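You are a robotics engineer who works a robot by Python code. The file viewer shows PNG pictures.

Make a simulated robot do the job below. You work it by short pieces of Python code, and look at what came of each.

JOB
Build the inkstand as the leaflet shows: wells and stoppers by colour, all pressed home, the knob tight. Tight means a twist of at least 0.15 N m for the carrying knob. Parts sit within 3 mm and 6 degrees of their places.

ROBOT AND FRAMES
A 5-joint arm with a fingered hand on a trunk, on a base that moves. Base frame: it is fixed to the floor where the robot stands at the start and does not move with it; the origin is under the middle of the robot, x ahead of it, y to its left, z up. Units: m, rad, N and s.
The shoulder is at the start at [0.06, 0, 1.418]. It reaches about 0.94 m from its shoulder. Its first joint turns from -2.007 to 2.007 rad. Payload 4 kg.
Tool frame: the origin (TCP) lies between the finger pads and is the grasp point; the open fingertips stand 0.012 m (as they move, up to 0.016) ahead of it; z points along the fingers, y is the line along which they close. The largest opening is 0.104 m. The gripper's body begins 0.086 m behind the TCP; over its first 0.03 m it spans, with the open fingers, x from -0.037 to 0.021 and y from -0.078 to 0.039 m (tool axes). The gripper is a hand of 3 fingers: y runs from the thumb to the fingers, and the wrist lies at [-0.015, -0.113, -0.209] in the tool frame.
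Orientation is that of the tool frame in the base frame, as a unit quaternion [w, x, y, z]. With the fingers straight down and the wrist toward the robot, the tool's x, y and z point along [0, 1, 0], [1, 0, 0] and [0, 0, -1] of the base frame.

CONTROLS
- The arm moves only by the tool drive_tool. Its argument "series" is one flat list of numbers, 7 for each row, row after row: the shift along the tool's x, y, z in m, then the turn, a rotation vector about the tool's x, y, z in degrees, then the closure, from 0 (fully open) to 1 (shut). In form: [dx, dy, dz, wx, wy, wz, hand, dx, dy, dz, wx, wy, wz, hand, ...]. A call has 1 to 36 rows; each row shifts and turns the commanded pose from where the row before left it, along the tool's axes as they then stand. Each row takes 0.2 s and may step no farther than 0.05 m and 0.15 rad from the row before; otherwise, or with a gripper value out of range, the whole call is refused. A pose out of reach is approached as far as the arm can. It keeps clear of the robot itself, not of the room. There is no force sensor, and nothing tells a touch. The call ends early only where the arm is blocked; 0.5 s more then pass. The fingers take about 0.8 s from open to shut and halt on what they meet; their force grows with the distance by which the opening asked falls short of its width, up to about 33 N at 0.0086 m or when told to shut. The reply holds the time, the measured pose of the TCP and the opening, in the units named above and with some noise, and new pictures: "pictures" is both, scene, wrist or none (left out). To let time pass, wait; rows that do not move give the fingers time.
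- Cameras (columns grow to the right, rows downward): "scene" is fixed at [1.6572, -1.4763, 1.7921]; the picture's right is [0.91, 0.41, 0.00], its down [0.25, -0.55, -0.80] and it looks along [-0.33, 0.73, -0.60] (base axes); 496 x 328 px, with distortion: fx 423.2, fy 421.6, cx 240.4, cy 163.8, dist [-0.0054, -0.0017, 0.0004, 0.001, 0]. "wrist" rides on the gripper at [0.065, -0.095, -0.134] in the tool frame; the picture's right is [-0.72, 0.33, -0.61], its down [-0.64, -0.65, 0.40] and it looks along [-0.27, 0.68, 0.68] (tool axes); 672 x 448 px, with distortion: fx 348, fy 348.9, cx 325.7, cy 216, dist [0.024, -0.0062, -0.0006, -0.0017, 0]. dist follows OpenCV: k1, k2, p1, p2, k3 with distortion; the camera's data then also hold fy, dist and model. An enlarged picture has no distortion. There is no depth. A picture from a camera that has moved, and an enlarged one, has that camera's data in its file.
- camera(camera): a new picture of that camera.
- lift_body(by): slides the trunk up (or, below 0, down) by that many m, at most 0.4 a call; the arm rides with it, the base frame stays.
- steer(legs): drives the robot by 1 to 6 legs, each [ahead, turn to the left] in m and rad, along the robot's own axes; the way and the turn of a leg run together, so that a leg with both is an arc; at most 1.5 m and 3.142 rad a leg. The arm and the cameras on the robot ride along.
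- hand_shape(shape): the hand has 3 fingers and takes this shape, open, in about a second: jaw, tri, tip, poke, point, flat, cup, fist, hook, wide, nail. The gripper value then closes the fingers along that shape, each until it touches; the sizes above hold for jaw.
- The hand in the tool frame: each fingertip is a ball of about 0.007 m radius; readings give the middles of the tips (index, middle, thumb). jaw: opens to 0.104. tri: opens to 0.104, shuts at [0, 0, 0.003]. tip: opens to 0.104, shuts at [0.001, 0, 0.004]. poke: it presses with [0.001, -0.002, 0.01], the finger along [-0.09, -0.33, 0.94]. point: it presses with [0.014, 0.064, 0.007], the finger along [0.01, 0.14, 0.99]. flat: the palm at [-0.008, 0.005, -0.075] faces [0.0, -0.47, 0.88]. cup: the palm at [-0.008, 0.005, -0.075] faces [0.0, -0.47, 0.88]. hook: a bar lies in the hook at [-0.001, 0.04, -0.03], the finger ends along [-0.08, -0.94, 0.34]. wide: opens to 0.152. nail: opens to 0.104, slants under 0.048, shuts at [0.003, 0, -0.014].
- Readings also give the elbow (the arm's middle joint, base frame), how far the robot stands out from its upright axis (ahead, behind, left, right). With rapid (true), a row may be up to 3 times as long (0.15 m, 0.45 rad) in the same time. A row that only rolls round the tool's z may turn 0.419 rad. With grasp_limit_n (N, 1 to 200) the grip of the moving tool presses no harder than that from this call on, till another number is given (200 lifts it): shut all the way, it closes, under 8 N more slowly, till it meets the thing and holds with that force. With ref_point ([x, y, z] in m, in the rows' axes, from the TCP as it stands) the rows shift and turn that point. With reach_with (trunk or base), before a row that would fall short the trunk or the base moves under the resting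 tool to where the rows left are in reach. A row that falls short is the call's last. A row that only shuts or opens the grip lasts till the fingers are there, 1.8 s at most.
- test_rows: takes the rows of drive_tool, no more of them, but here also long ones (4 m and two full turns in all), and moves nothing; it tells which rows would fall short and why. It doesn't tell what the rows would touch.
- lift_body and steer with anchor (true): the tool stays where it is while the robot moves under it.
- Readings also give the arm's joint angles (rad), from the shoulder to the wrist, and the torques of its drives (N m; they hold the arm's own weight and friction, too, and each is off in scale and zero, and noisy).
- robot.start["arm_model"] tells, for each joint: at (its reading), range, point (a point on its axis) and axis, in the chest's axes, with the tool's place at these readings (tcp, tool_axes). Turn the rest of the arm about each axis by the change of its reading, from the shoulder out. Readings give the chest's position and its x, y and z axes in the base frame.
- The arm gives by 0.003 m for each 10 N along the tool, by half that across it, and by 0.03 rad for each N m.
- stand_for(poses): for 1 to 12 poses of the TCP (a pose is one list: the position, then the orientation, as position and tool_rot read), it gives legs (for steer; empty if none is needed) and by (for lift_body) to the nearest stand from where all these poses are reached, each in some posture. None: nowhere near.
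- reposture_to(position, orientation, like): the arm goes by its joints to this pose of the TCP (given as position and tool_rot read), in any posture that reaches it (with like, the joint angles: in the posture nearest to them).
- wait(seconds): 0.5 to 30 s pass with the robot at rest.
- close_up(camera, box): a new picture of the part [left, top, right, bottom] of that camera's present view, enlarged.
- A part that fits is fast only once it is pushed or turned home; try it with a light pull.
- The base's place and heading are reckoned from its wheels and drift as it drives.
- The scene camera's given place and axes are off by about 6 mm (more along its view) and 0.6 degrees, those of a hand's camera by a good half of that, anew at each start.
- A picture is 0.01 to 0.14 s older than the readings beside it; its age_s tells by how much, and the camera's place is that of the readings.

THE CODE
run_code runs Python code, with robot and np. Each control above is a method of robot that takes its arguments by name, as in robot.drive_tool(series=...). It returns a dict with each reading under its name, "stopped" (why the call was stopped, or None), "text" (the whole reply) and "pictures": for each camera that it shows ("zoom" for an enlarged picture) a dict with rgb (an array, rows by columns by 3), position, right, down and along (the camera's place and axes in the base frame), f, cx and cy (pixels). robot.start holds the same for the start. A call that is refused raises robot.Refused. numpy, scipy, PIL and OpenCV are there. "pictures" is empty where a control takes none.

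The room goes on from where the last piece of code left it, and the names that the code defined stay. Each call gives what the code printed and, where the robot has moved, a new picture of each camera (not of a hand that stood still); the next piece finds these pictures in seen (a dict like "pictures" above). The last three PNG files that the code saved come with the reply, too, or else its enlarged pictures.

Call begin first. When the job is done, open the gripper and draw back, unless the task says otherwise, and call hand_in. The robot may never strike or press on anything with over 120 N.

Request:
begin()

```text
The code runs in /workdir/runs/start0.
clock: 0.0
position: [0.3106, -0.1374, 0.9556]
tool_rot: [0.204, 0.857, 0.453, 0.137]
finger_gap: 0.1036
shape: jaw
fingertips: [[0.0069, 0.0569, 0.0035], [-0.0111, 0.0586, 0.0037], [0.0007, -0.0595, 0.0018]]
joint angles: [0.562, 1.684, 0.0, 2.328, 0.0, -2.011, 0.054]
joint torques: [0.3, -13.16, -0.19, 4.98, 0.07, -1.44, 0.03]
elbow: [0.3415, -0.1784, 1.344]
trunk travel left (down, up): [-0.931, 0.059]
robot x, y, heading: [0.0017, -0.0013, -0.0]
stands out: [0.426, 0.286, 0.326, 0.326]
chest position: [-0.0018, 0.0003, 1.418]
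chest axes: [[1.0, 0.0, 0.0], [0.0, 1.0, 0.0], [0.0, 0.0, 1.0]]
at 0 s; pictures: scene, wrist
```

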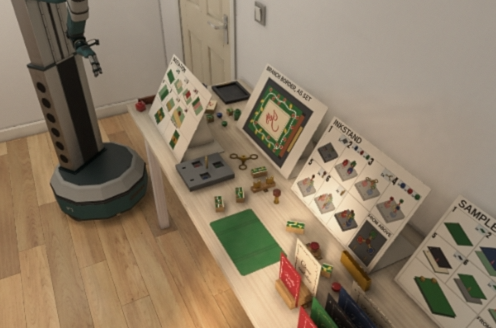

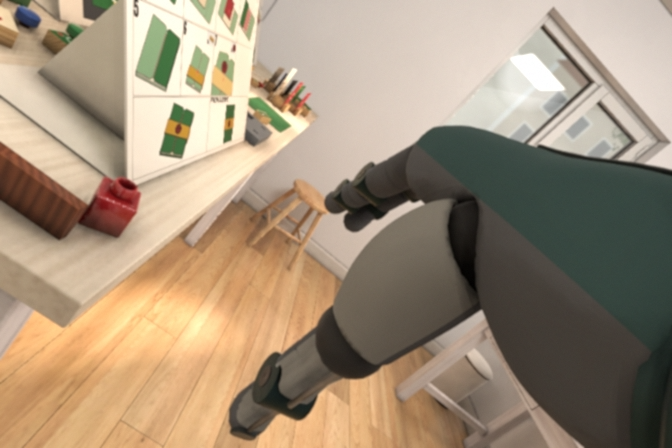

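```python
import numpy as np, cv2
from PIL import Image
print(robot.start.keys())
for k,v in robot.start.items():
    if k not in('pictures','text'): print(k,v)
r=robot.close_up(camera='scene',box=[285,110,425,275])
Image.fromarray(r['pictures']['zoom']['rgb']).save('a.png')
print({k:v for k,v in r['pictures']['zoom'].items() if k!='rgb'}, r['pictures']['zoom']['rgb'].shape)
r=robot.close_up(camera='scene',box=[165,130,325,250])
Image.fromarray(r['pictures']['zoom']['rgb']).save('b.png')
r=robot.close_up(camera='scene',box=[120,50,280,170])
Image.fromarray(r['pictures']['zoom']['rgb']).save('c.png')
```

```text
dict_keys(['stopped', 'text', 'clock', 'position', 'tool_rot', 'finger_gap', 'shape', 'fingertips', 'joint angles', 'joint torques', 'elbow', 'trunk travel left (down, up)', 'robot x, y, heading', 'stands out', 'chest position', 'chest axes', 'pictures', 'arm_model'])
stopped None
clock 0.0
position [0.3106, -0.1374, 0.9556]
tool_rot [0.204, 0.857, 0.453, 0.137]
finger_gap 0.1036
shape jaw
fingertips [[0.0069, 0.0569, 0.0035], [-0.0111, 0.0586, 0.0037], [0.0007, -0.0595, 0.0018]]
joint angles [0.562, 1.684, 0.0, 2.328, 0.0, -2.011, 0.054]
joint torques [0.3, -13.16, -0.19, 4.98, 0.07, -1.44, 0.03]
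elbow [0.3415, -0.1784, 1.344]
trunk travel left (down, up) [-0.931, 0.059]
robot x, y, heading [0.0017, -0.0013, -0.0]
stands out [0.426, 0.286, 0.326, 0.326]
chest position [-0.0018, 0.0003, 1.418]
chest axes [[1.0, 0.0, 0.0], [0.0, 1.0, 0.0], [0.0, 0.0, 1.0]]
arm_model {'at': [0.56252, 1.68477, 0.0, 2.32827, 0.0, -2.0101, 0.05411], 'range': [[-1.95477, 1.95477], [-0.31416, 2.70526], [0.0, 0.0], [0.03491, 2.56563], [0.0, 0.0], [-2.00713, 2.00713], [-3.00197, 3.00197]], 'point': [[0.06, 0.0, -0.0999], [0.06, 0.0, 0.0001], [0.1455, -0.054, -0.0115], [0.3416, -0.1776, -0.0757], [0.2885, -0.1441, -0.1773], [0.1324, -0.0457, -0.3326], [0.1862, -0.0796, -0.3619]], 'axis': [[0.0, 0.0, -1.0], [0.5334, 0.8459, 0.0], [0.0, 0.0, 0.0], [0.5334, 0.8459, 0.0], [0.0, 0.0, 0.0], [0.5334, 0.8459, 0.0], [0.7681, -0.4843, -0.4188]], 'slides': [False, False, False, False, False, False, False], 'tcp': [0.31, -0.1376, -0.4624], 'tool_axes': [[0.5517, 0.8326, 0.0491], [0.7218, -0.5062, 0.4721], [0.4179, -0.225, -0.8802]]}
{'position': array([ 1.6572, -1.4763,  1.7921]), 'right': array([0.9099, 0.4147, 0.    ]), 'down': array([ 0.2501, -0.5487, -0.7978]), 'along': array([-0.3309,  0.7259, -0.603 ]), 'f': 828.0, 'cx': 23.7, 'cy': 105.7, 'age_s': 0.088} (324, 496, 3)
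at 0 s; pictures: a.png, b.png, c.png
```

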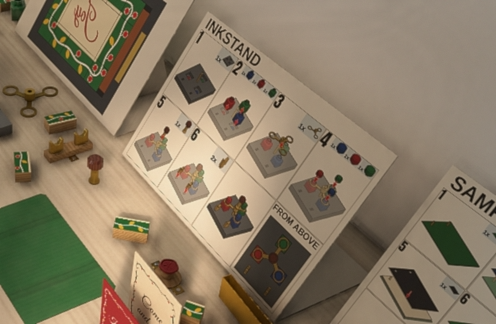

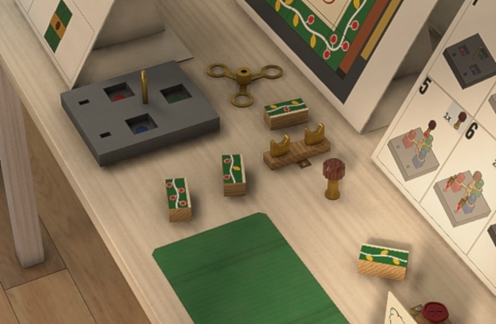

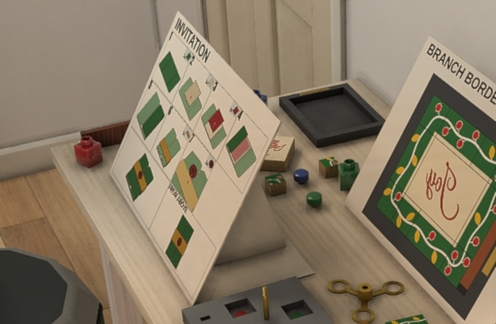

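```python
def zoom(cam,box,name,scale=2):
    r=robot.close_up(camera=cam,box=box)
    p=r['pictures']['zoom']
    im=Image.fromarray(p['rgb'])
    if scale!=1: im=im.resize((int(im.width*scale),int(im.height*scale)),Image.LANCZOS)
    im.save(name)
    return p
zoom('scene',[300,115,383,170],'a.png')
zoom('scene',[288,160,371,230],'b.png')
zoom('scene',[340,165,423,265],'c.png')
```

```text
at 0 s; pictures: a.png, b.png, c.png
```

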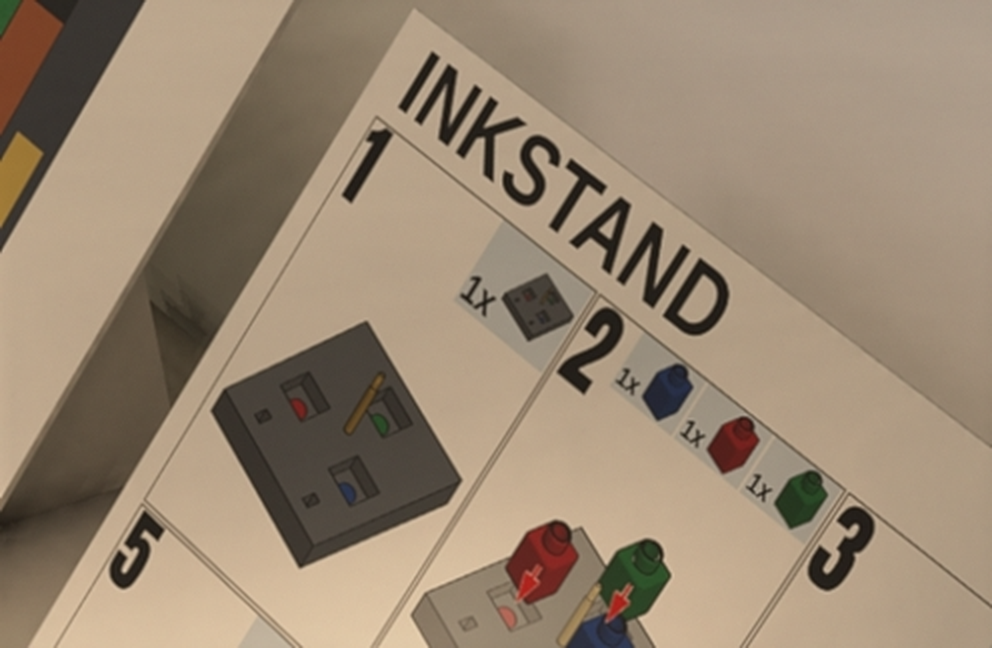

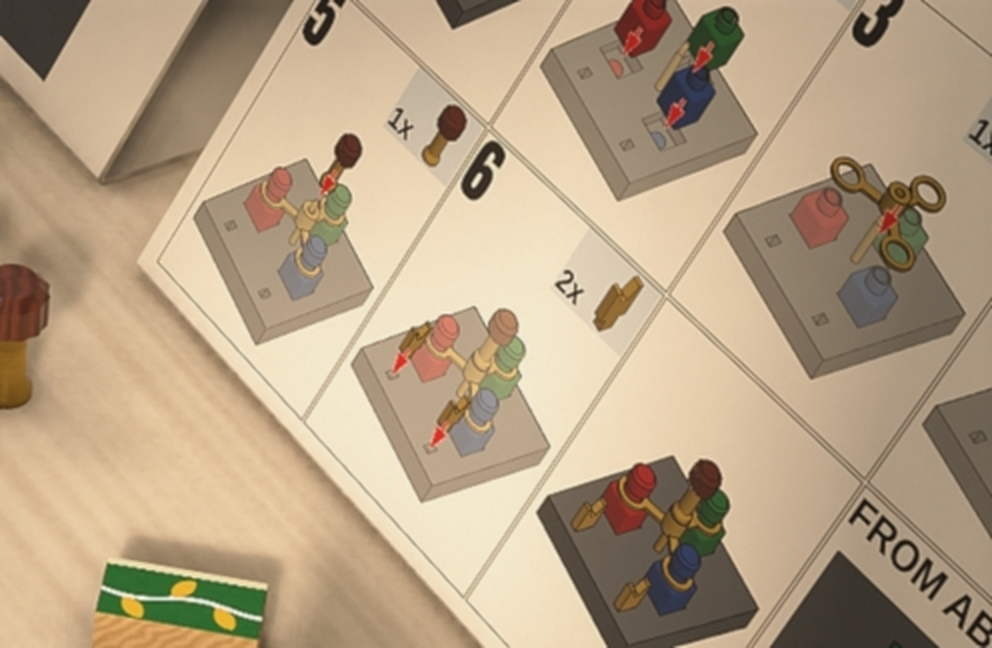

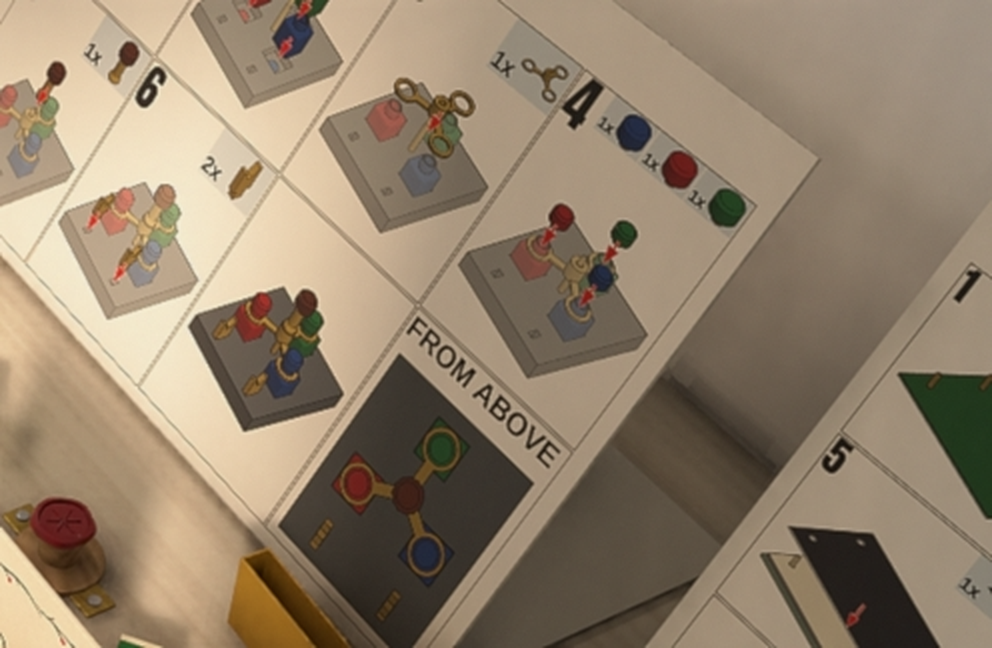

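```python
zoom('scene',[170,140,253,200],'a.png')
zoom('scene',[225,145,308,215],'b.png')
zoom('scene',[185,78,268,135],'c.png')
```

```text
at 0 s; pictures: a.png, b.png, c.png
```

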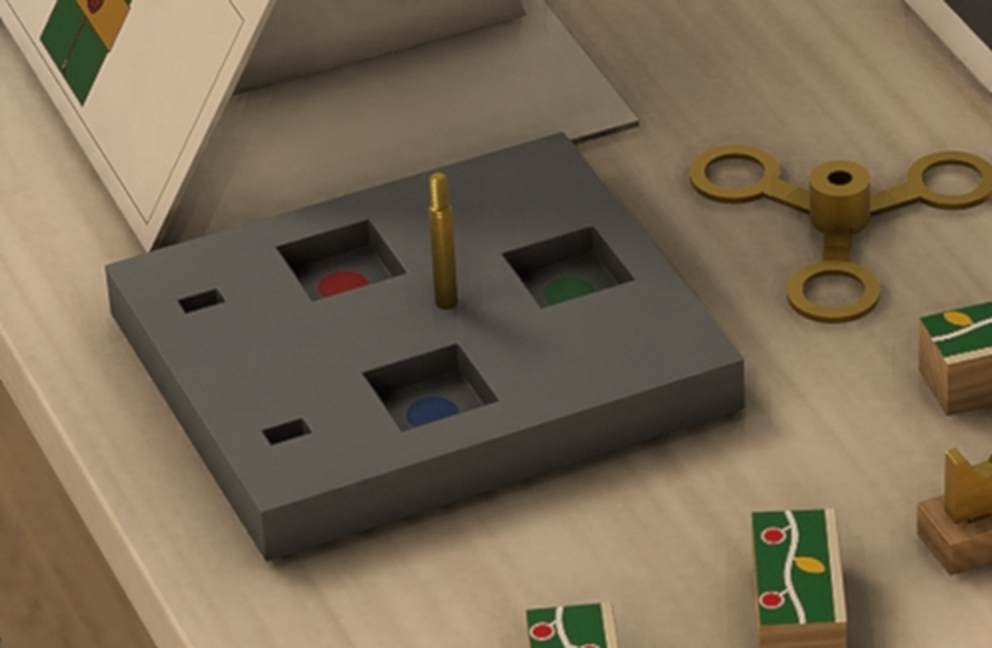

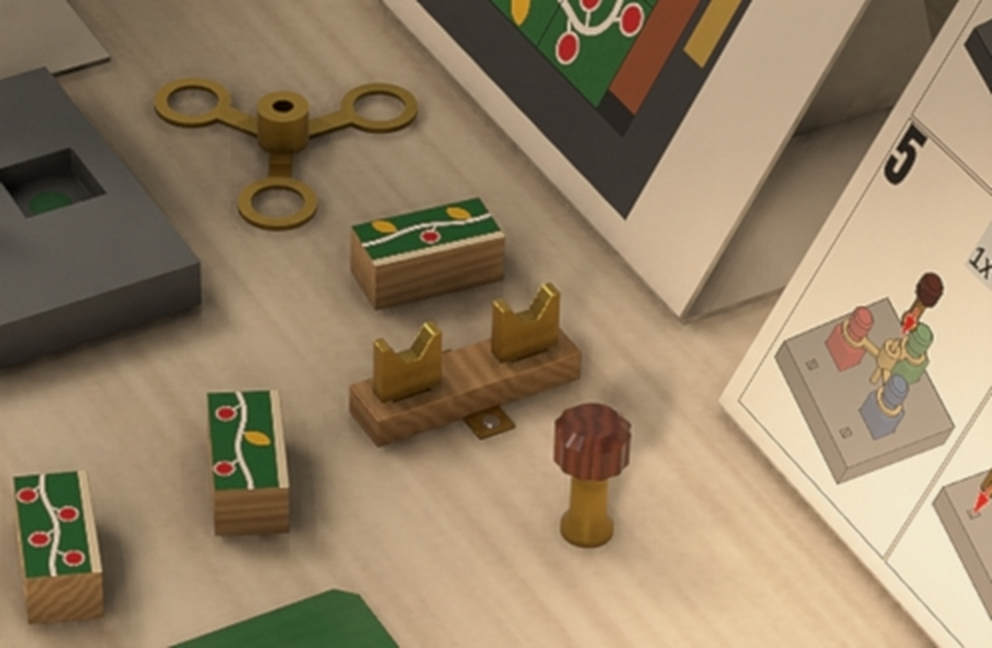

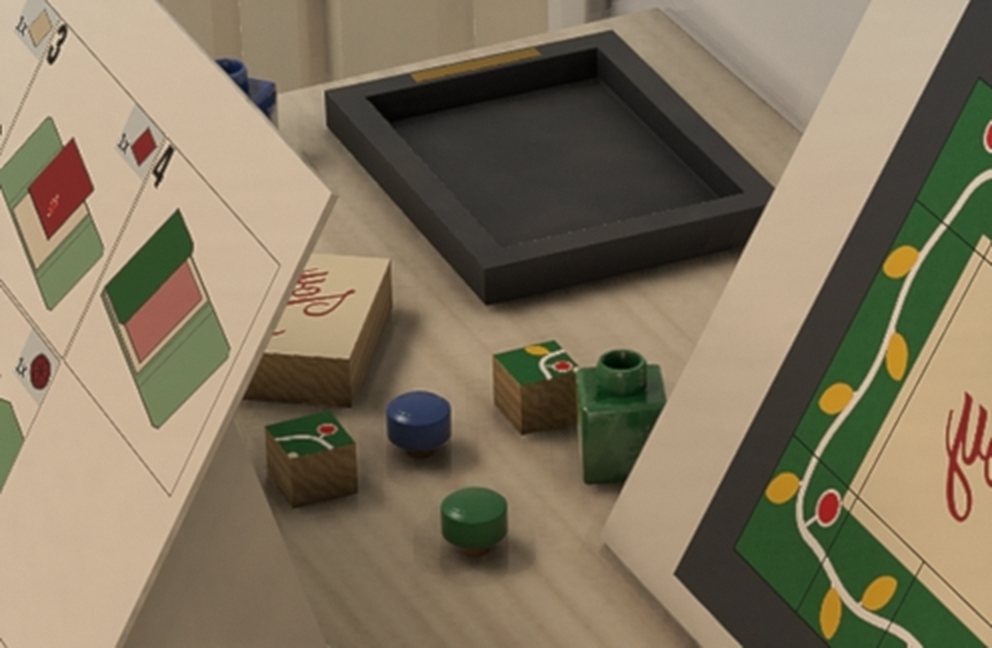

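```python
zoom('scene',[115,80,198,135],'a.png')
zoom('scene',[270,215,430,328],'b.png')
zoom('wrist',[0,0,336,224],'c.png')
```

```text
at 0 s; pictures: a.png, b.png, c.png
```

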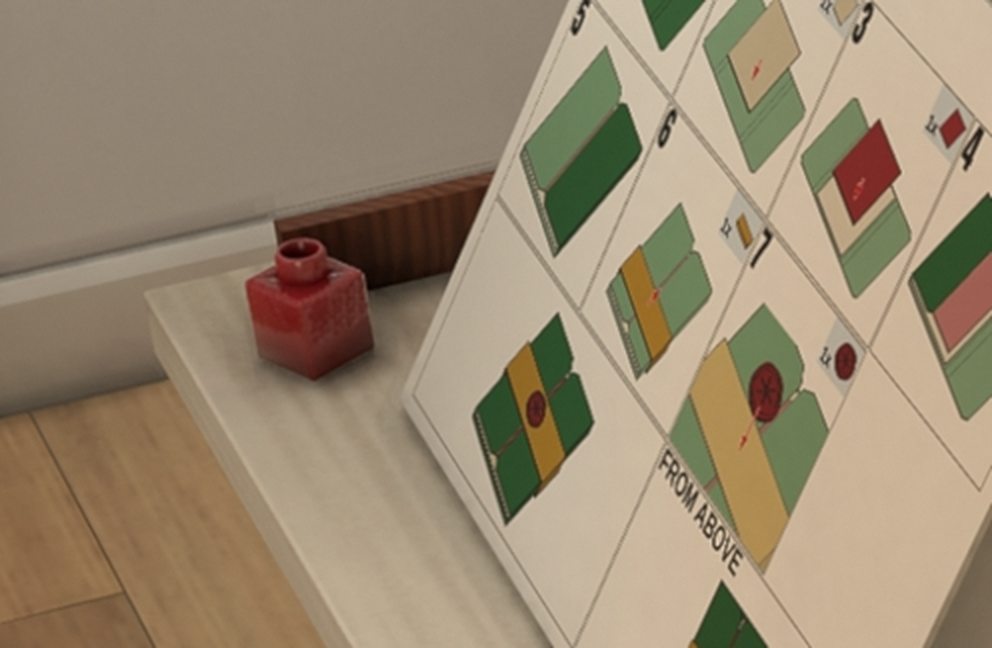

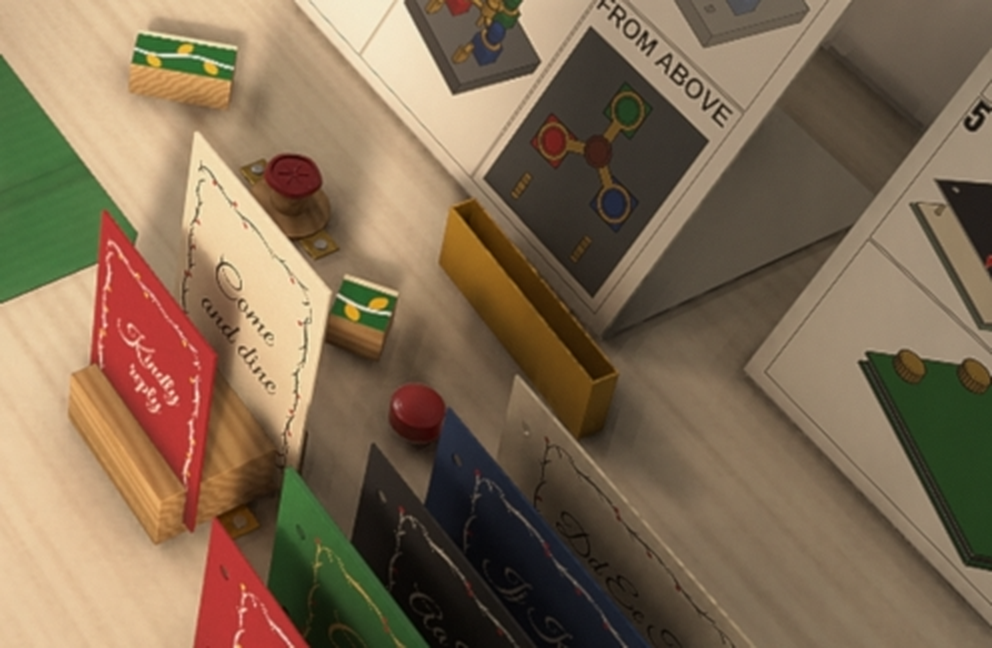

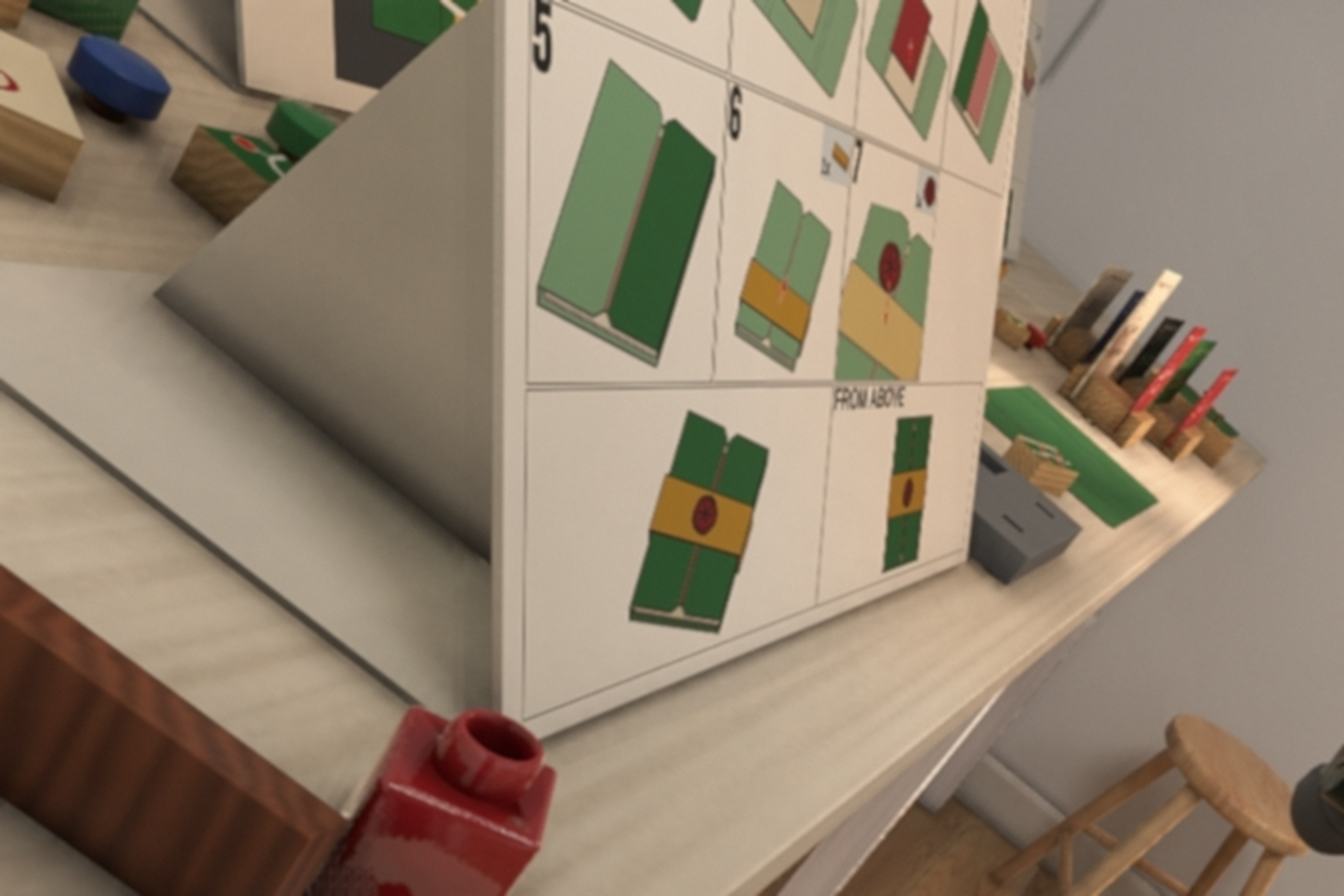

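```python
from scipy.spatial.transform import Rotation as Rot
np.set_printoptions(precision=4,suppress=True,linewidth=150)
S0=robot.start['pictures']
for c in S0: print(c,{k:v for k,v in S0[c].items() if k!='rgb'})
def ray(p,u,v):
    fx=p.get('fx',p['f']); fy=p.get('fy',p['f'])
    K=np.array([[fx,0,p['cx']],[0,fy,p['cy']],[0,0,1.]])
    d=np.array(p.get('dist',[0,0,0,0,0]),float)
    xy=cv2.undistortPoints(np.array([[[u,v]]],float),K,d)[0,0]
    w=xy[0]*np.array(p['right'])+xy[1]*np.array(p['down'])+np.array(p['along'])
    return np.array(p['position'],float),w/np.linalg.norm(w)
def onz(p,u,v,z):
    o,d=ray(p,u,v); return o+d*(z-o[2])/d[2]
def tri(rs):
    A=np.zeros((3,3));b=np.zeros(3)
    for o,d in rs:
        M=np.eye(3)-np.outer(d,d);A+=M;b+=M@o
    x=np.linalg.solve(A,b)
    return x,[float(np.linalg.norm((np.eye(3)-np.outer(d,d))@(x-o))) for o,d in rs]
def proj(p,X):
    X=np.atleast_2d(np.array(X,float))-np.array(p['position'])
    Rm=np.array([p['right'],p['down'],p['along']])
    C=X@Rm.T
    fx=p.get('fx',p['f']); fy=p.get('fy',p['f'])
    K=np.array([[fx,0,p['cx']],[0,fy,p['cy']],[0,0,1.]])
    d=np.array(p.get('dist',[0,0,0,0,0]),float)
    return cv2.projectPoints(C,np.zeros(3),np.zeros(3),K,d)[0][:,0]
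pz=zoom('scene',[115,80,198,135],'a.png')
pw=zoom('wrist',[0,112,336,336],'b.png')
print({k:v for k,v in pz.items() if k!='rgb'})
print(tri([ray(pz,301/2,248/2),ray(S0['wrist'],123,184)]))
print(tri([ray(pz,146/2,291/2),ray(S0['wrist'],77,306)]))
```

```text
scene {'position': array([ 1.6572, -1.4763,  1.7921]), 'right': array([0.9099, 0.4147, 0.    ]), 'down': array([ 0.2501, -0.5487, -0.7978]), 'along': array([-0.3309,  0.7259, -0.603 ]), 'f': 423.2, 'cx': 240.4, 'cy': 163.8, 'fy': 421.6, 'dist': array([-0.0054, -0.0017,  0.0004,  0.001 ,  0.    ]), 'model': 'radial', 'age_s': 0.088}
wrist {'position': array([ 0.2208, -0.0052,  1.033 ]), 'right': array([-0.4161, -0.6265,  0.6592]), 'down': array([-0.6567, -0.2944, -0.6943]), 'along': array([ 0.629 , -0.7218, -0.2889]), 'f': 348.0, 'cx': 325.7, 'cy': 216.0, 'fy': 348.9, 'dist': array([ 0.024 , -0.0062, -0.0006, -0.0017,  0.    ]), 'model': 'radial', 'age_s': 0.098}
{'position': array([ 1.6572, -1.4763,  1.7921]), 'right': array([0.9099, 0.4147, 0.    ]), 'down': array([ 0.2501, -0.5487, -0.7978]), 'along': array([-0.3309,  0.7259, -0.603 ]), 'f': 2480.3, 'cx': 740.4, 'cy': 493.7, 'age_s': 0.088}
(array([ 0.5157, -0.1035,  0.8471]), [0.008470903252167428, 0.00847090325216751])
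(array([ 0.4186, -0.0885,  0.7991]), [0.0096338417199214, 0.009633841719921293])
at 0 s; pictures: a.png, b.png
```

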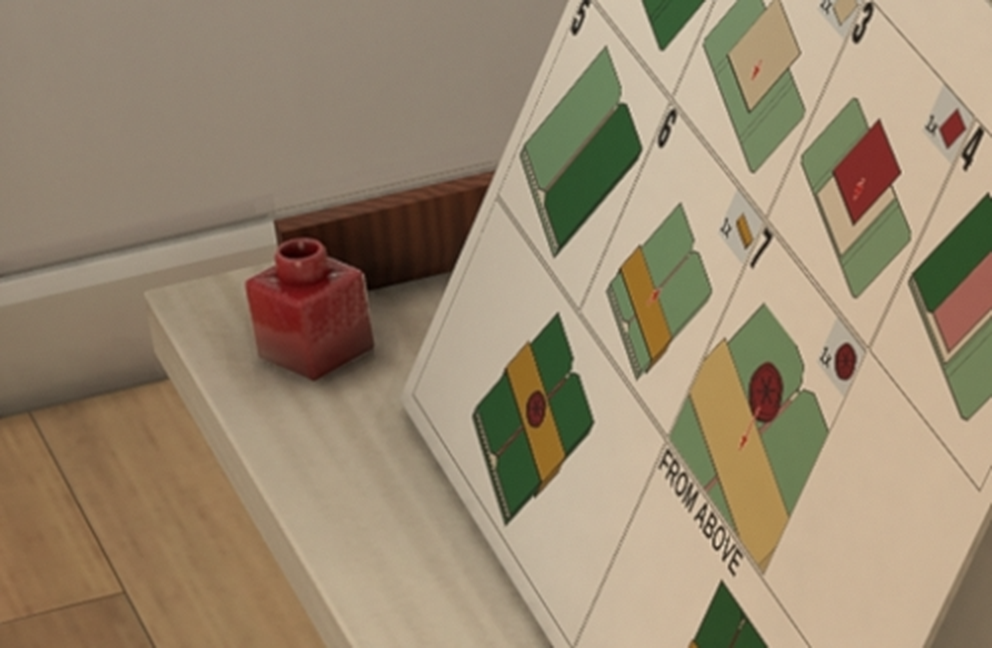

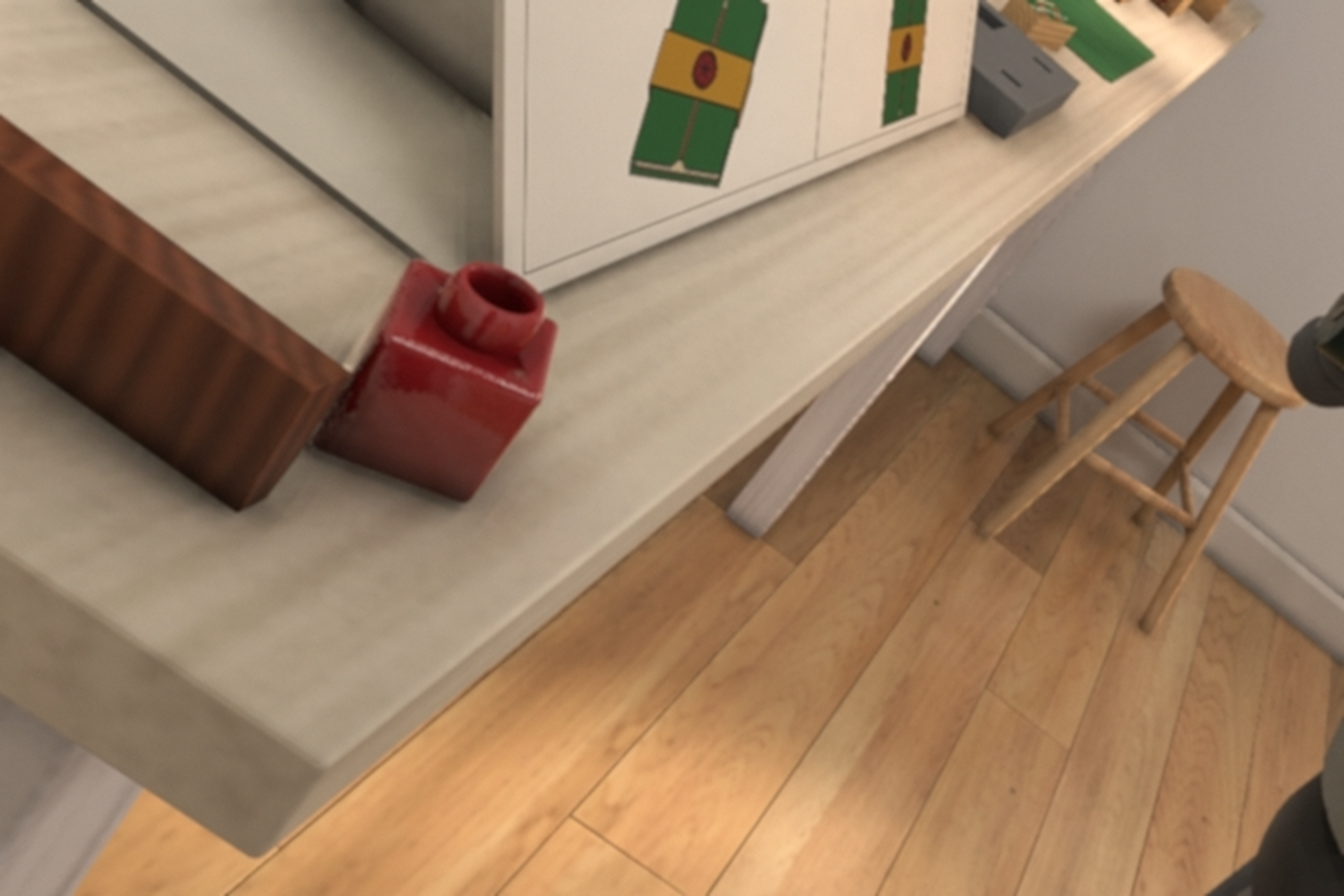

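```python
def topview(p,z,x0,x1,y0,y1,res,name=None,grid=0.1):
    # image: up = +x, left = +y
    H=int((x1-x0)/res);W=int((y1-y0)/res)
    xs=x1-(np.arange(H)+.5)*res; ys=y1-(np.arange(W)+.5)*res
    XX,YY=np.meshgrid(xs,ys,indexing='ij')
    P=np.stack([XX,YY,np.full_like(XX,z)],-1).reshape(-1,3)
    C=(P-np.array(p['position']))@np.array([p['right'],p['down'],p['along']]).T
    x=C[:,0]/C[:,2];y=C[:,1]/C[:,2]
    d=np.array(p.get('dist',[0,0,0,0,0]),float);r2=x*x+y*y
    k=1+d[0]*r2+d[1]*r2**2+d[4]*r2**3
    xd=x*k+2*d[2]*x*y+d[3]*(r2+2*x*x);yd=y*k+d[2]*(r2+2*y*y)+2*d[3]*x*y
    u=xd*p['f']+p['cx'];v=yd*p.get('fy',p['f'])+p['cy']
    bad=(C[:,2]<=0.01)|(r2>3);u[bad]=-9;v[bad]=-9
    im=cv2.remap(p['rgb'],u.reshape(H,W).astype('f4'),v.reshape(H,W).astype('f4'),cv2.INTER_CUBIC).copy()
    if grid:
        for gx in np.arange(np.ceil(x0/grid)*grid,x1,grid):
            r=int((x1-gx)/res);ov=im.copy();cv2.line(ov,(0,r),(W,r),(0,255,255),1);im=cv2.addWeighted(ov,.35,im,.65,0);cv2.putText(im,'%.3f'%gx,(2,r-2),0,.38,(0,255,255),1)
        for gy in np.arange(np.ceil(y0/grid)*grid,y1,grid):
            c=int((y1-gy)/res);ov=im.copy();cv2.line(ov,(c,0),(c,H),(0,255,255),1);im=cv2.addWeighted(ov,.35,im,.65,0);cv2.putText(im,'%.3f'%gy,(c+2,12),0,.38,(0,255,255),1)
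    if name: Image.fromarray(im).save(name)
    return im
topview(S0['scene'],0.8,0.2,1.9,-1.3,0.5,0.0017,'a.png');
topview(S0['scene'],0.0,-1.5,1.9,-1.3,2,0.004,'b.png',0.5);
```

```text
at 0 s; pictures: a.png, b.png
```

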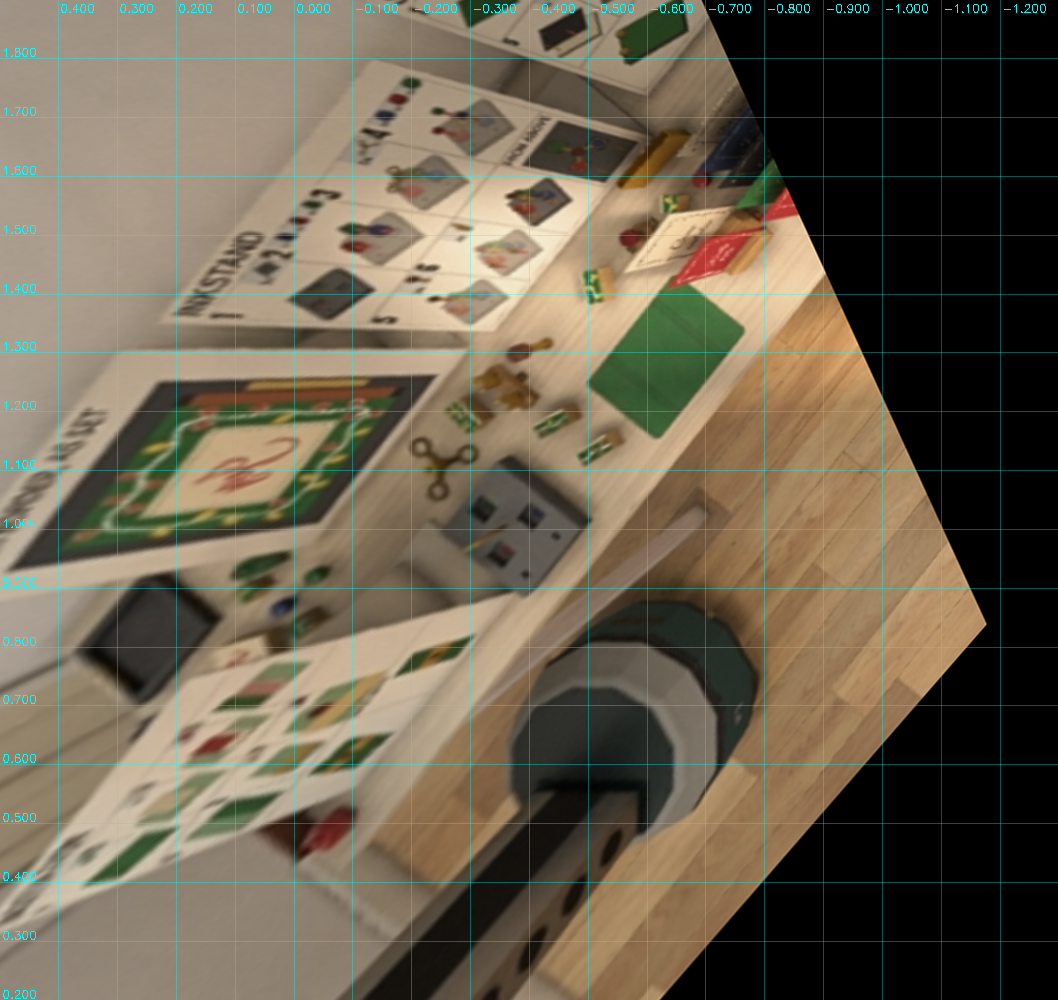

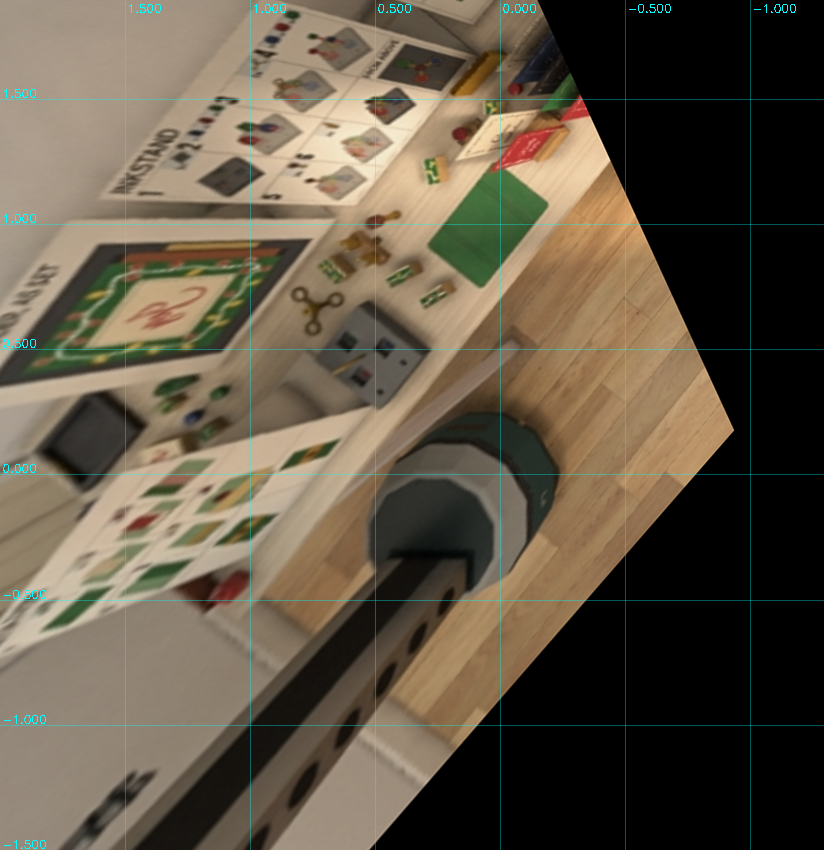

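```python
import time
AM=robot.start['arm_model']
JI=[0,1,3,5,6]
q_at=np.array(AM['at'])[JI]; JP=np.array(AM['point'])[JI]; JA=np.array(AM['axis'])[JI]; JA/=np.linalg.norm(JA,axis=1)[:,None]
JR=np.array(AM['range'])[JI]
R_at=np.array(AM['tool_axes']).T; u_,_,v_=np.linalg.svd(R_at); R_at=u_@v_; p_at=np.array(AM['tcp'])
def fk_chest(q,pts=False):
    R=np.eye(3);t=np.zeros(3);P=[]
    for i in range(5):
        P.append(R@JP[i]+t)
        Ri=Rot.from_rotvec(JA[i]*(q[i]-q_at[i])).as_matrix()
        t=t+R@(JP[i]-Ri@JP[i]);R=R@Ri
    if pts: return R@p_at+t,R@R_at,np.array(P)
    return R@p_at+t,R@R_at
p0,R0,P0=fk_chest(np.zeros(5),True)
print(p0,R0,P0)
RA=R_at.T@JA[4]; print('roll axis in tool',RA, 'wrist in tool',R_at.T@(JP[3]-p_at), R_at.T@(JP[4]-p_at))
for nm,uv in dict(tleg=(400,392),stool1=(250,247),stool2=(287,268),bin=(460,400),leg2=(190,246),leg3=(233,202),leg4=(465,445),wall=(335,272)).items():
    print(nm,onz(S0['wrist'],*uv,0))
topview(S0['wrist'],0.0,-1.5,3.5,-3.5,0.5,0.005,'b.png',0.5);
```

```text
[0.0953 0.0151 0.9294] [[ 0.0001 -0.7986  0.6018]
 [ 1.      0.0001 -0.    ]
 [-0.      0.6018  0.7986]] [[ 0.06    0.     -0.0999]
 [ 0.06    0.      0.0001]
 [ 0.0974 -0.      0.3395]
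 [ 0.06   -0.      0.6941]
 [ 0.06   -0.      0.7641]]
roll axis in tool [-0.      0.6018  0.7986] wrist in tool [-0.0151 -0.1134 -0.2091] [-0.0151 -0.0713 -0.1532]
tleg [ 0.6588 -2.0895  0.    ]
stool1 [ 1.6044 -1.286   0.    ]
stool2 [ 1.5022 -1.5499  0.    ]
bin [ 0.5445 -2.8918  0.    ]
leg2 [ 1.4763 -0.8673  0.    ]
leg3 [ 2.0342 -1.2927  0.    ]
leg4 [ 0.2997 -2.5144  0.    ]
wall [ 1.6042 -2.1264  0.    ]
at 0 s; pictures: b.png
```

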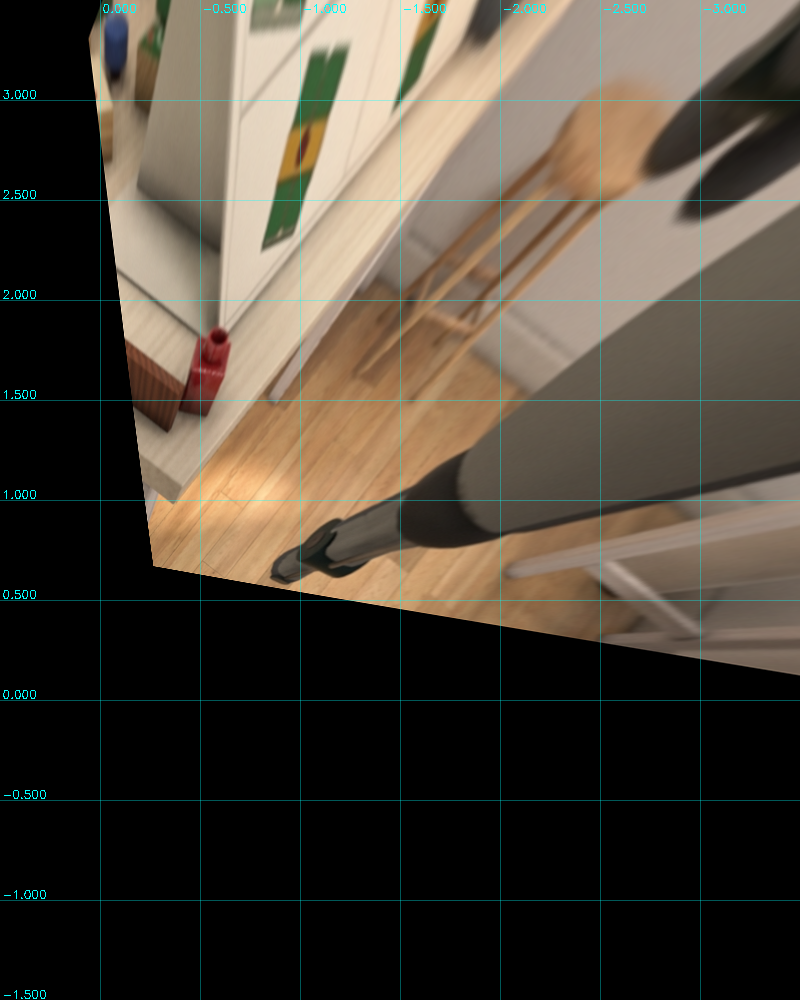

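```python
from scipy.optimize import least_squares
import pickle
def q2R(q): return Rot.from_quat([q[1],q[2],q[3],q[0]]).as_matrix()
def R2q(R):
    x,y,z,w=Rot.from_matrix(R).as_quat(); return [float(w),float(x),float(y),float(z)]
def Rz(a): return Rot.from_rotvec([0,0,a]).as_matrix()
def Ry(a): return Rot.from_rotvec([0,a,0]).as_matrix()
class St: pass
st=St()
def upd(r):
    st.r=r; st.p=np.array(r['position']); st.R=q2R(r['tool_rot']); st.q=np.array(r['joint angles'])[JI]
    st.cp=np.array(r['chest position']); st.cR=np.array(r['chest axes']).T; st.base=np.array(r['robot x, y, heading'])
    st.gap=r['finger_gap']; st.tau=np.array(r['joint torques'])[JI]; st.tips=np.array(r['fingertips'])
    if r.get('stopped'): print('STOPPED:',r['stopped'])
    return r
upd(robot.start); st.hand=0.0
PHI0=np.pi-np.arctan2(RA[1],RA[2])   # fingers straight down
def fk(q,cp=None,cR=None):
    cp=st.cp if cp is None else cp; cR=st.cR if cR is None else cR
    p,R=fk_chest(q); return cp+cR@p,cR@R
def ik(p,phi,roll,cp=None,cR=None):
    cp=st.cp if cp is None else cp; cR=st.cR if cR is None else cR
    pc=cR.T@(np.array(p)-cp)-np.array([0.06,0,0])
    w=Ry(phi)@Rz(roll)@(p0-P0[3])     # wrist->tcp in arm plane frame
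    rho=np.hypot(pc[0],pc[1]); az=np.arctan2(pc[1],pc[0])-np.arcsin(w[1]/rho)
    rr=np.sqrt(rho**2-w[1]**2)-w[0]; zz=pc[2]-w[2]-0.0001
    a=P0[2]-P0[1]; b=P0[3]-P0[2]; La=np.hypot(a[0],a[2]);Lb=np.hypot(b[0],b[2]); aa=np.arctan2(a[0],a[2]); ab=np.arctan2(b[0],b[2])
    D=np.hypot(rr,zz); c=(D*D-La*La-Lb*Lb)/(2*La*Lb)
    if abs(c)>1: return None
    e=np.arccos(c); A=np.arctan2(rr,zz)-np.arctan2(Lb*np.sin(e),La+Lb*np.cos(e))
    q2=A-aa; q4=A+e-ab-q2
    return np.array([-az,q2,q4,phi-q2-q4,roll])
def inlim(q,m=0.0): return q is not None and np.all(q>=JR[:,0]+m) and np.all(q<=JR[:,1]-m)
def cur(): return st.p.copy(), st.q[1]+st.q[2]+st.q[3], st.q[4]
print(ik(*cur()),st.q, fk(st.q)[0]-st.p)
def mkrows(poses,hands,p=None,R=None):
    p=st.p if p is None else p; R=st.R if R is None else R; rows=[]
    for (pn,Rn),h in zip(poses,hands):
        rows+=list(R.T@(pn-p))+list(np.degrees(Rot.from_matrix(R.T@Rn).as_rotvec()))+[h]
        p,R=pn,Rn
    return [float(x) for x in rows]
q=ik([0.30,-0.137,1.2],PHI0,0); print(q,inlim(q))
print(robot.test_rows(series=mkrows([fk(q)],[0]))['text'])
```

```text
[ 0.5585  1.6812  2.3255 -2.0057  0.054 ] [ 0.562  1.684  2.328 -2.011  0.054] [-0.0018 -0.0001  0.0004]
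[ 0.5708  0.0918  2.8828 -0.4788  0.    ] False
would fall short: row 1 (row 1: joint 3 at its end (1 is at the shoulder); short by 0.196 m and 0.401 rad; the last pose is in reach with the trunk moved by -0.65 m; with reach_with the robot looks for a place from which the rows are in reach)
fingertips at the last pose, as now bent (base frame): [[0.352, -0.164, 1.197], [0.344, -0.179, 1.196], [0.25, -0.106, 1.198]]
at 0 s; pictures: scene, wrist
```

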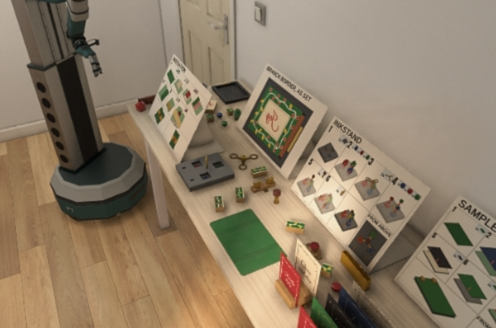

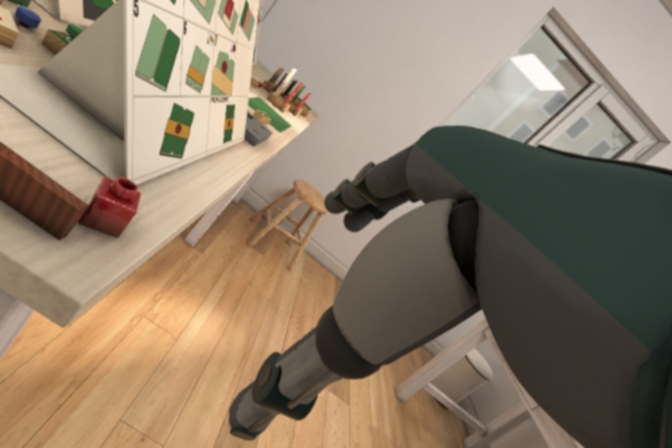

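```python
def plan(way,step=0.03,astep=0.10,start=None):
    # way: list of (p,phi,roll); returns joint-feasible poses
    p,ph,ro=cur() if start is None else start; out=[]
    for (pn,phn,ron) in way:
        pn=np.array(pn,float)
        qa=ik(p,ph,ro);qb=ik(pn,phn,ron)
        if qb is None: raise Exception('no ik %s'%pn)
        ang=abs(phn-ph)+abs(ron-ro)+abs(qa[0]-qb[0])
        n=max(1,int(np.ceil(max(np.linalg.norm(pn-p)/step,ang/astep)-1e-6)))
        for i in range(1,n+1):
            s=i/n; q=ik(p+(pn-p)*s,ph+(phn-ph)*s,ro+(ron-ro)*s)
            if not inlim(q): raise Exception('limit %s at %s'%(q,p+(pn-p)*s))
            out.append(fk(q))
        p,ph,ro=pn,phn,ron
    return out
def run(poses,hand=None,pics='none',**kw):
    if hand is not None: st.hand=hand
    r=None
    for i in range(0,len(poses),36):
        ch=poses[i:i+36]
        r=upd(robot.drive_tool(series=mkrows(ch,[st.hand]*len(ch)),pictures=pics,**kw))
        if r['stopped']: print(r['text']); break
    return r
def go(p,phi=None,roll=0.0,step=0.03,astep=0.10,hand=None,pics='none',**kw):
    phi=PHI0 if phi is None else phi
    return run(plan([(p,phi,roll)],step,astep),hand,pics,**kw)
def show():
    print('p',st.p,'phi',round(np.degrees(cur()[1]-PHI0),2),'q',st.q,'gap',st.gap,'base',st.base,'chest',st.cp,'tau',st.tau)
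r=go([0.42,-0.21,1.2]); print(r['text']); show()
```

```text
Traceback (most recent call last):
  File "code9", line 30, in <module>
    r=go([0.42,-0.21,1.2]); print(r['text']); show()
  File "code9", line 27, in go
    return run(plan([(p,phi,roll)],step,astep),hand,pics,**kw)
               ~~~~^^^^^^^^^^^^^^^^^^^^^^^^^^^
  File "code9", line 13, in plan
    if not inlim(q): raise Exception('limit %s at %s'%(q,p+(pn-p)*s))
                     ^^^^^^^^^^^^^^^^^^^^^^^^^^^^^^^^^^^^^^^^^^^^^^^^
Exception: limit [ 0.5606  1.0823  2.5915 -1.4749  0.0324] at [ 0.3544 -0.1664  1.0534]
at 0 s; pictures: none, as the robot has not moved
```

```python
def planj(qb,qa=None,step=0.035,astep=0.11):
    qa=st.q if qa is None else qa
    qa=np.clip(qa,JR[:,0]+0.002,JR[:,1]-0.002)
    for n in range(1,300):
        ps=[fk(qa+(qb-qa)*i/n) for i in range(n+1)]
        if all(np.linalg.norm(a[0]-b[0])<=step and Rot.from_matrix(a[1].T@b[1]).magnitude()<=astep for a,b in zip(ps[:-1],ps[1:])): return ps[1:]
def goj(p,phi=None,roll=0.0,hand=None,pics='none',step=0.035,dry=False,**kw):
    q=ik(p,PHI0 if phi is None else phi,roll)
    if not inlim(q): raise Exception('limit %s'%q)
    ps=planj(q,step=step)
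    if dry: return np.array([a[0] for a in ps])
    return run(ps,hand,pics,**kw)
print(goj([0.46,-0.22,1.2],dry=True))
r=goj([0.46,-0.22,1.2]); print(r['text']); show()
```

```text
[[ 0.3336 -0.1524  0.9578]
 [ 0.3576 -0.1668  0.9648]
 [ 0.38   -0.1799  0.9756]
 [ 0.4003 -0.1916  0.99  ]
 [ 0.4183 -0.2018  1.0078]
 [ 0.4337 -0.2103  1.0287]
 [ 0.4463 -0.217   1.0524]
 [ 0.4558 -0.2217  1.0785]
 [ 0.462  -0.2244  1.1067]
 [ 0.4649 -0.2251  1.1366]
 [ 0.4642 -0.2236  1.1679]
 [ 0.46   -0.2201  1.2   ]]
clock: 2.9
position: [0.4611, -0.2212, 1.1988]
tool_rot: [0.0, 0.869, 0.496, 0.0]
finger_gap: 0.1036
shape: jaw
fingertips: [[0.0069, 0.0569, 0.0035], [-0.0111, 0.0586, 0.0037], [0.0007, -0.0595, 0.0018]]
joint angles: [0.536, 0.394, 0.0, 2.325, 0.0, -0.225, -0.002]
joint torques: [0.15, -13.91, -0.26, -6.22, 0.06, -0.88, -0.05]
elbow: [0.2014, -0.0821, 1.718]
joints allow a turn about the tool's z of: [0.0, 0.0]
trunk travel left (down, up): [-0.931, 0.059]
robot x, y, heading: [0.0017, -0.0013, -0.0]
stands out: [0.526, 0.286, 0.326, 0.326]
chest position: [-0.0019, 0.0004, 1.4179]
chest axes: [[1.0, 0.0, 0.0], [0.0, 1.0, -0.0001], [0.0, 0.0001, 1.0]]
p [ 0.4611 -0.2212  1.1988] phi -0.1 q [ 0.536  0.394  2.325 -0.225 -0.002] gap 0.1036 base [ 0.0017 -0.0013 -0.    ] chest [-0.0019  0.0004  1.4179] tau [  0.15 -13.91  -6.22  -0.88  -0.05]
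at 3 s; pictures: scene, wrist
```

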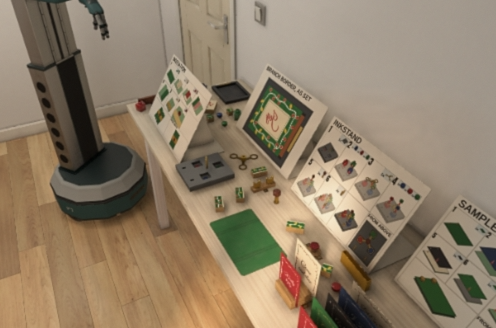

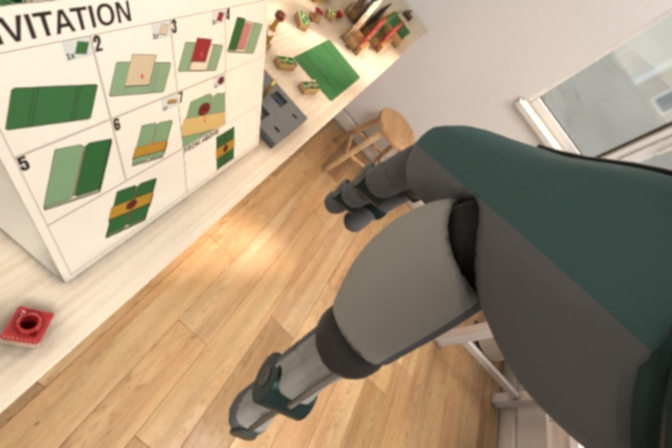

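```python
VIEWS=[]
def snap(tag=''):
    r=upd(robot.camera(camera='wrist')) if False else robot.camera(camera='wrist')
    p=r['pictures']['wrist']; p['tag']=tag; p['base']=st.base.copy(); p['q']=st.q.copy(); VIEWS.append(p); return p
for i in range(3):
    r=robot.camera(camera='wrist'); p=r['pictures']['wrist']; print(r.keys() if i==0 else '',p['position'],p['along'],r.get('position'))
snap('a0')
r=go([0.42,0.22,1.25]); show(); snap('a1');
```

```text
dict_keys(['stopped', 'text', 'taken', 'pictures']) [ 0.4127 -0.1164  1.334 ] [ 0.453  -0.5808 -0.6764] None
 [ 0.4127 -0.1164  1.334 ] [ 0.453  -0.5808 -0.6764] None
 [ 0.4127 -0.1164  1.334 ] [ 0.453  -0.5808 -0.6764] None
Traceback (most recent call last):
  File "code11", line 9, in <module>
    r=go([0.42,0.22,1.25]); show(); snap('a1');
  File "code9", line 27, in go
    return run(plan([(p,phi,roll)],step,astep),hand,pics,**kw)
               ~~~~^^^^^^^^^^^^^^^^^^^^^^^^^^^
  File "code9", line 13, in plan
    if not inlim(q): raise Exception('limit %s at %s'%(q,p+(pn-p)*s))
                     ^^^^^^^^^^^^^^^^^^^^^^^^^^^^^^^^^^^^^^^^^^^^^^^^
Exception: limit [ 0.0035  0.1672  2.5696 -0.2419 -0.0009] at [0.4392 0.0141 1.2261]
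at 3 s; pictures: none, as the robot has not moved
```

```python
r=goj([0.48,0.24,1.25]); show(); snap('a1');
```

```text
p [0.4788 0.2416 1.2506] phi 0.41 q [-0.49   0.305  2.229 -0.031  0.009] gap 0.1036 base [ 0.0017 -0.0013 -0.    ] chest [-0.0017  0.0003  1.418 ] tau [ -0.51 -12.64  -7.97  -0.93   0.12]
at 7 s; pictures: scene, wrist
```

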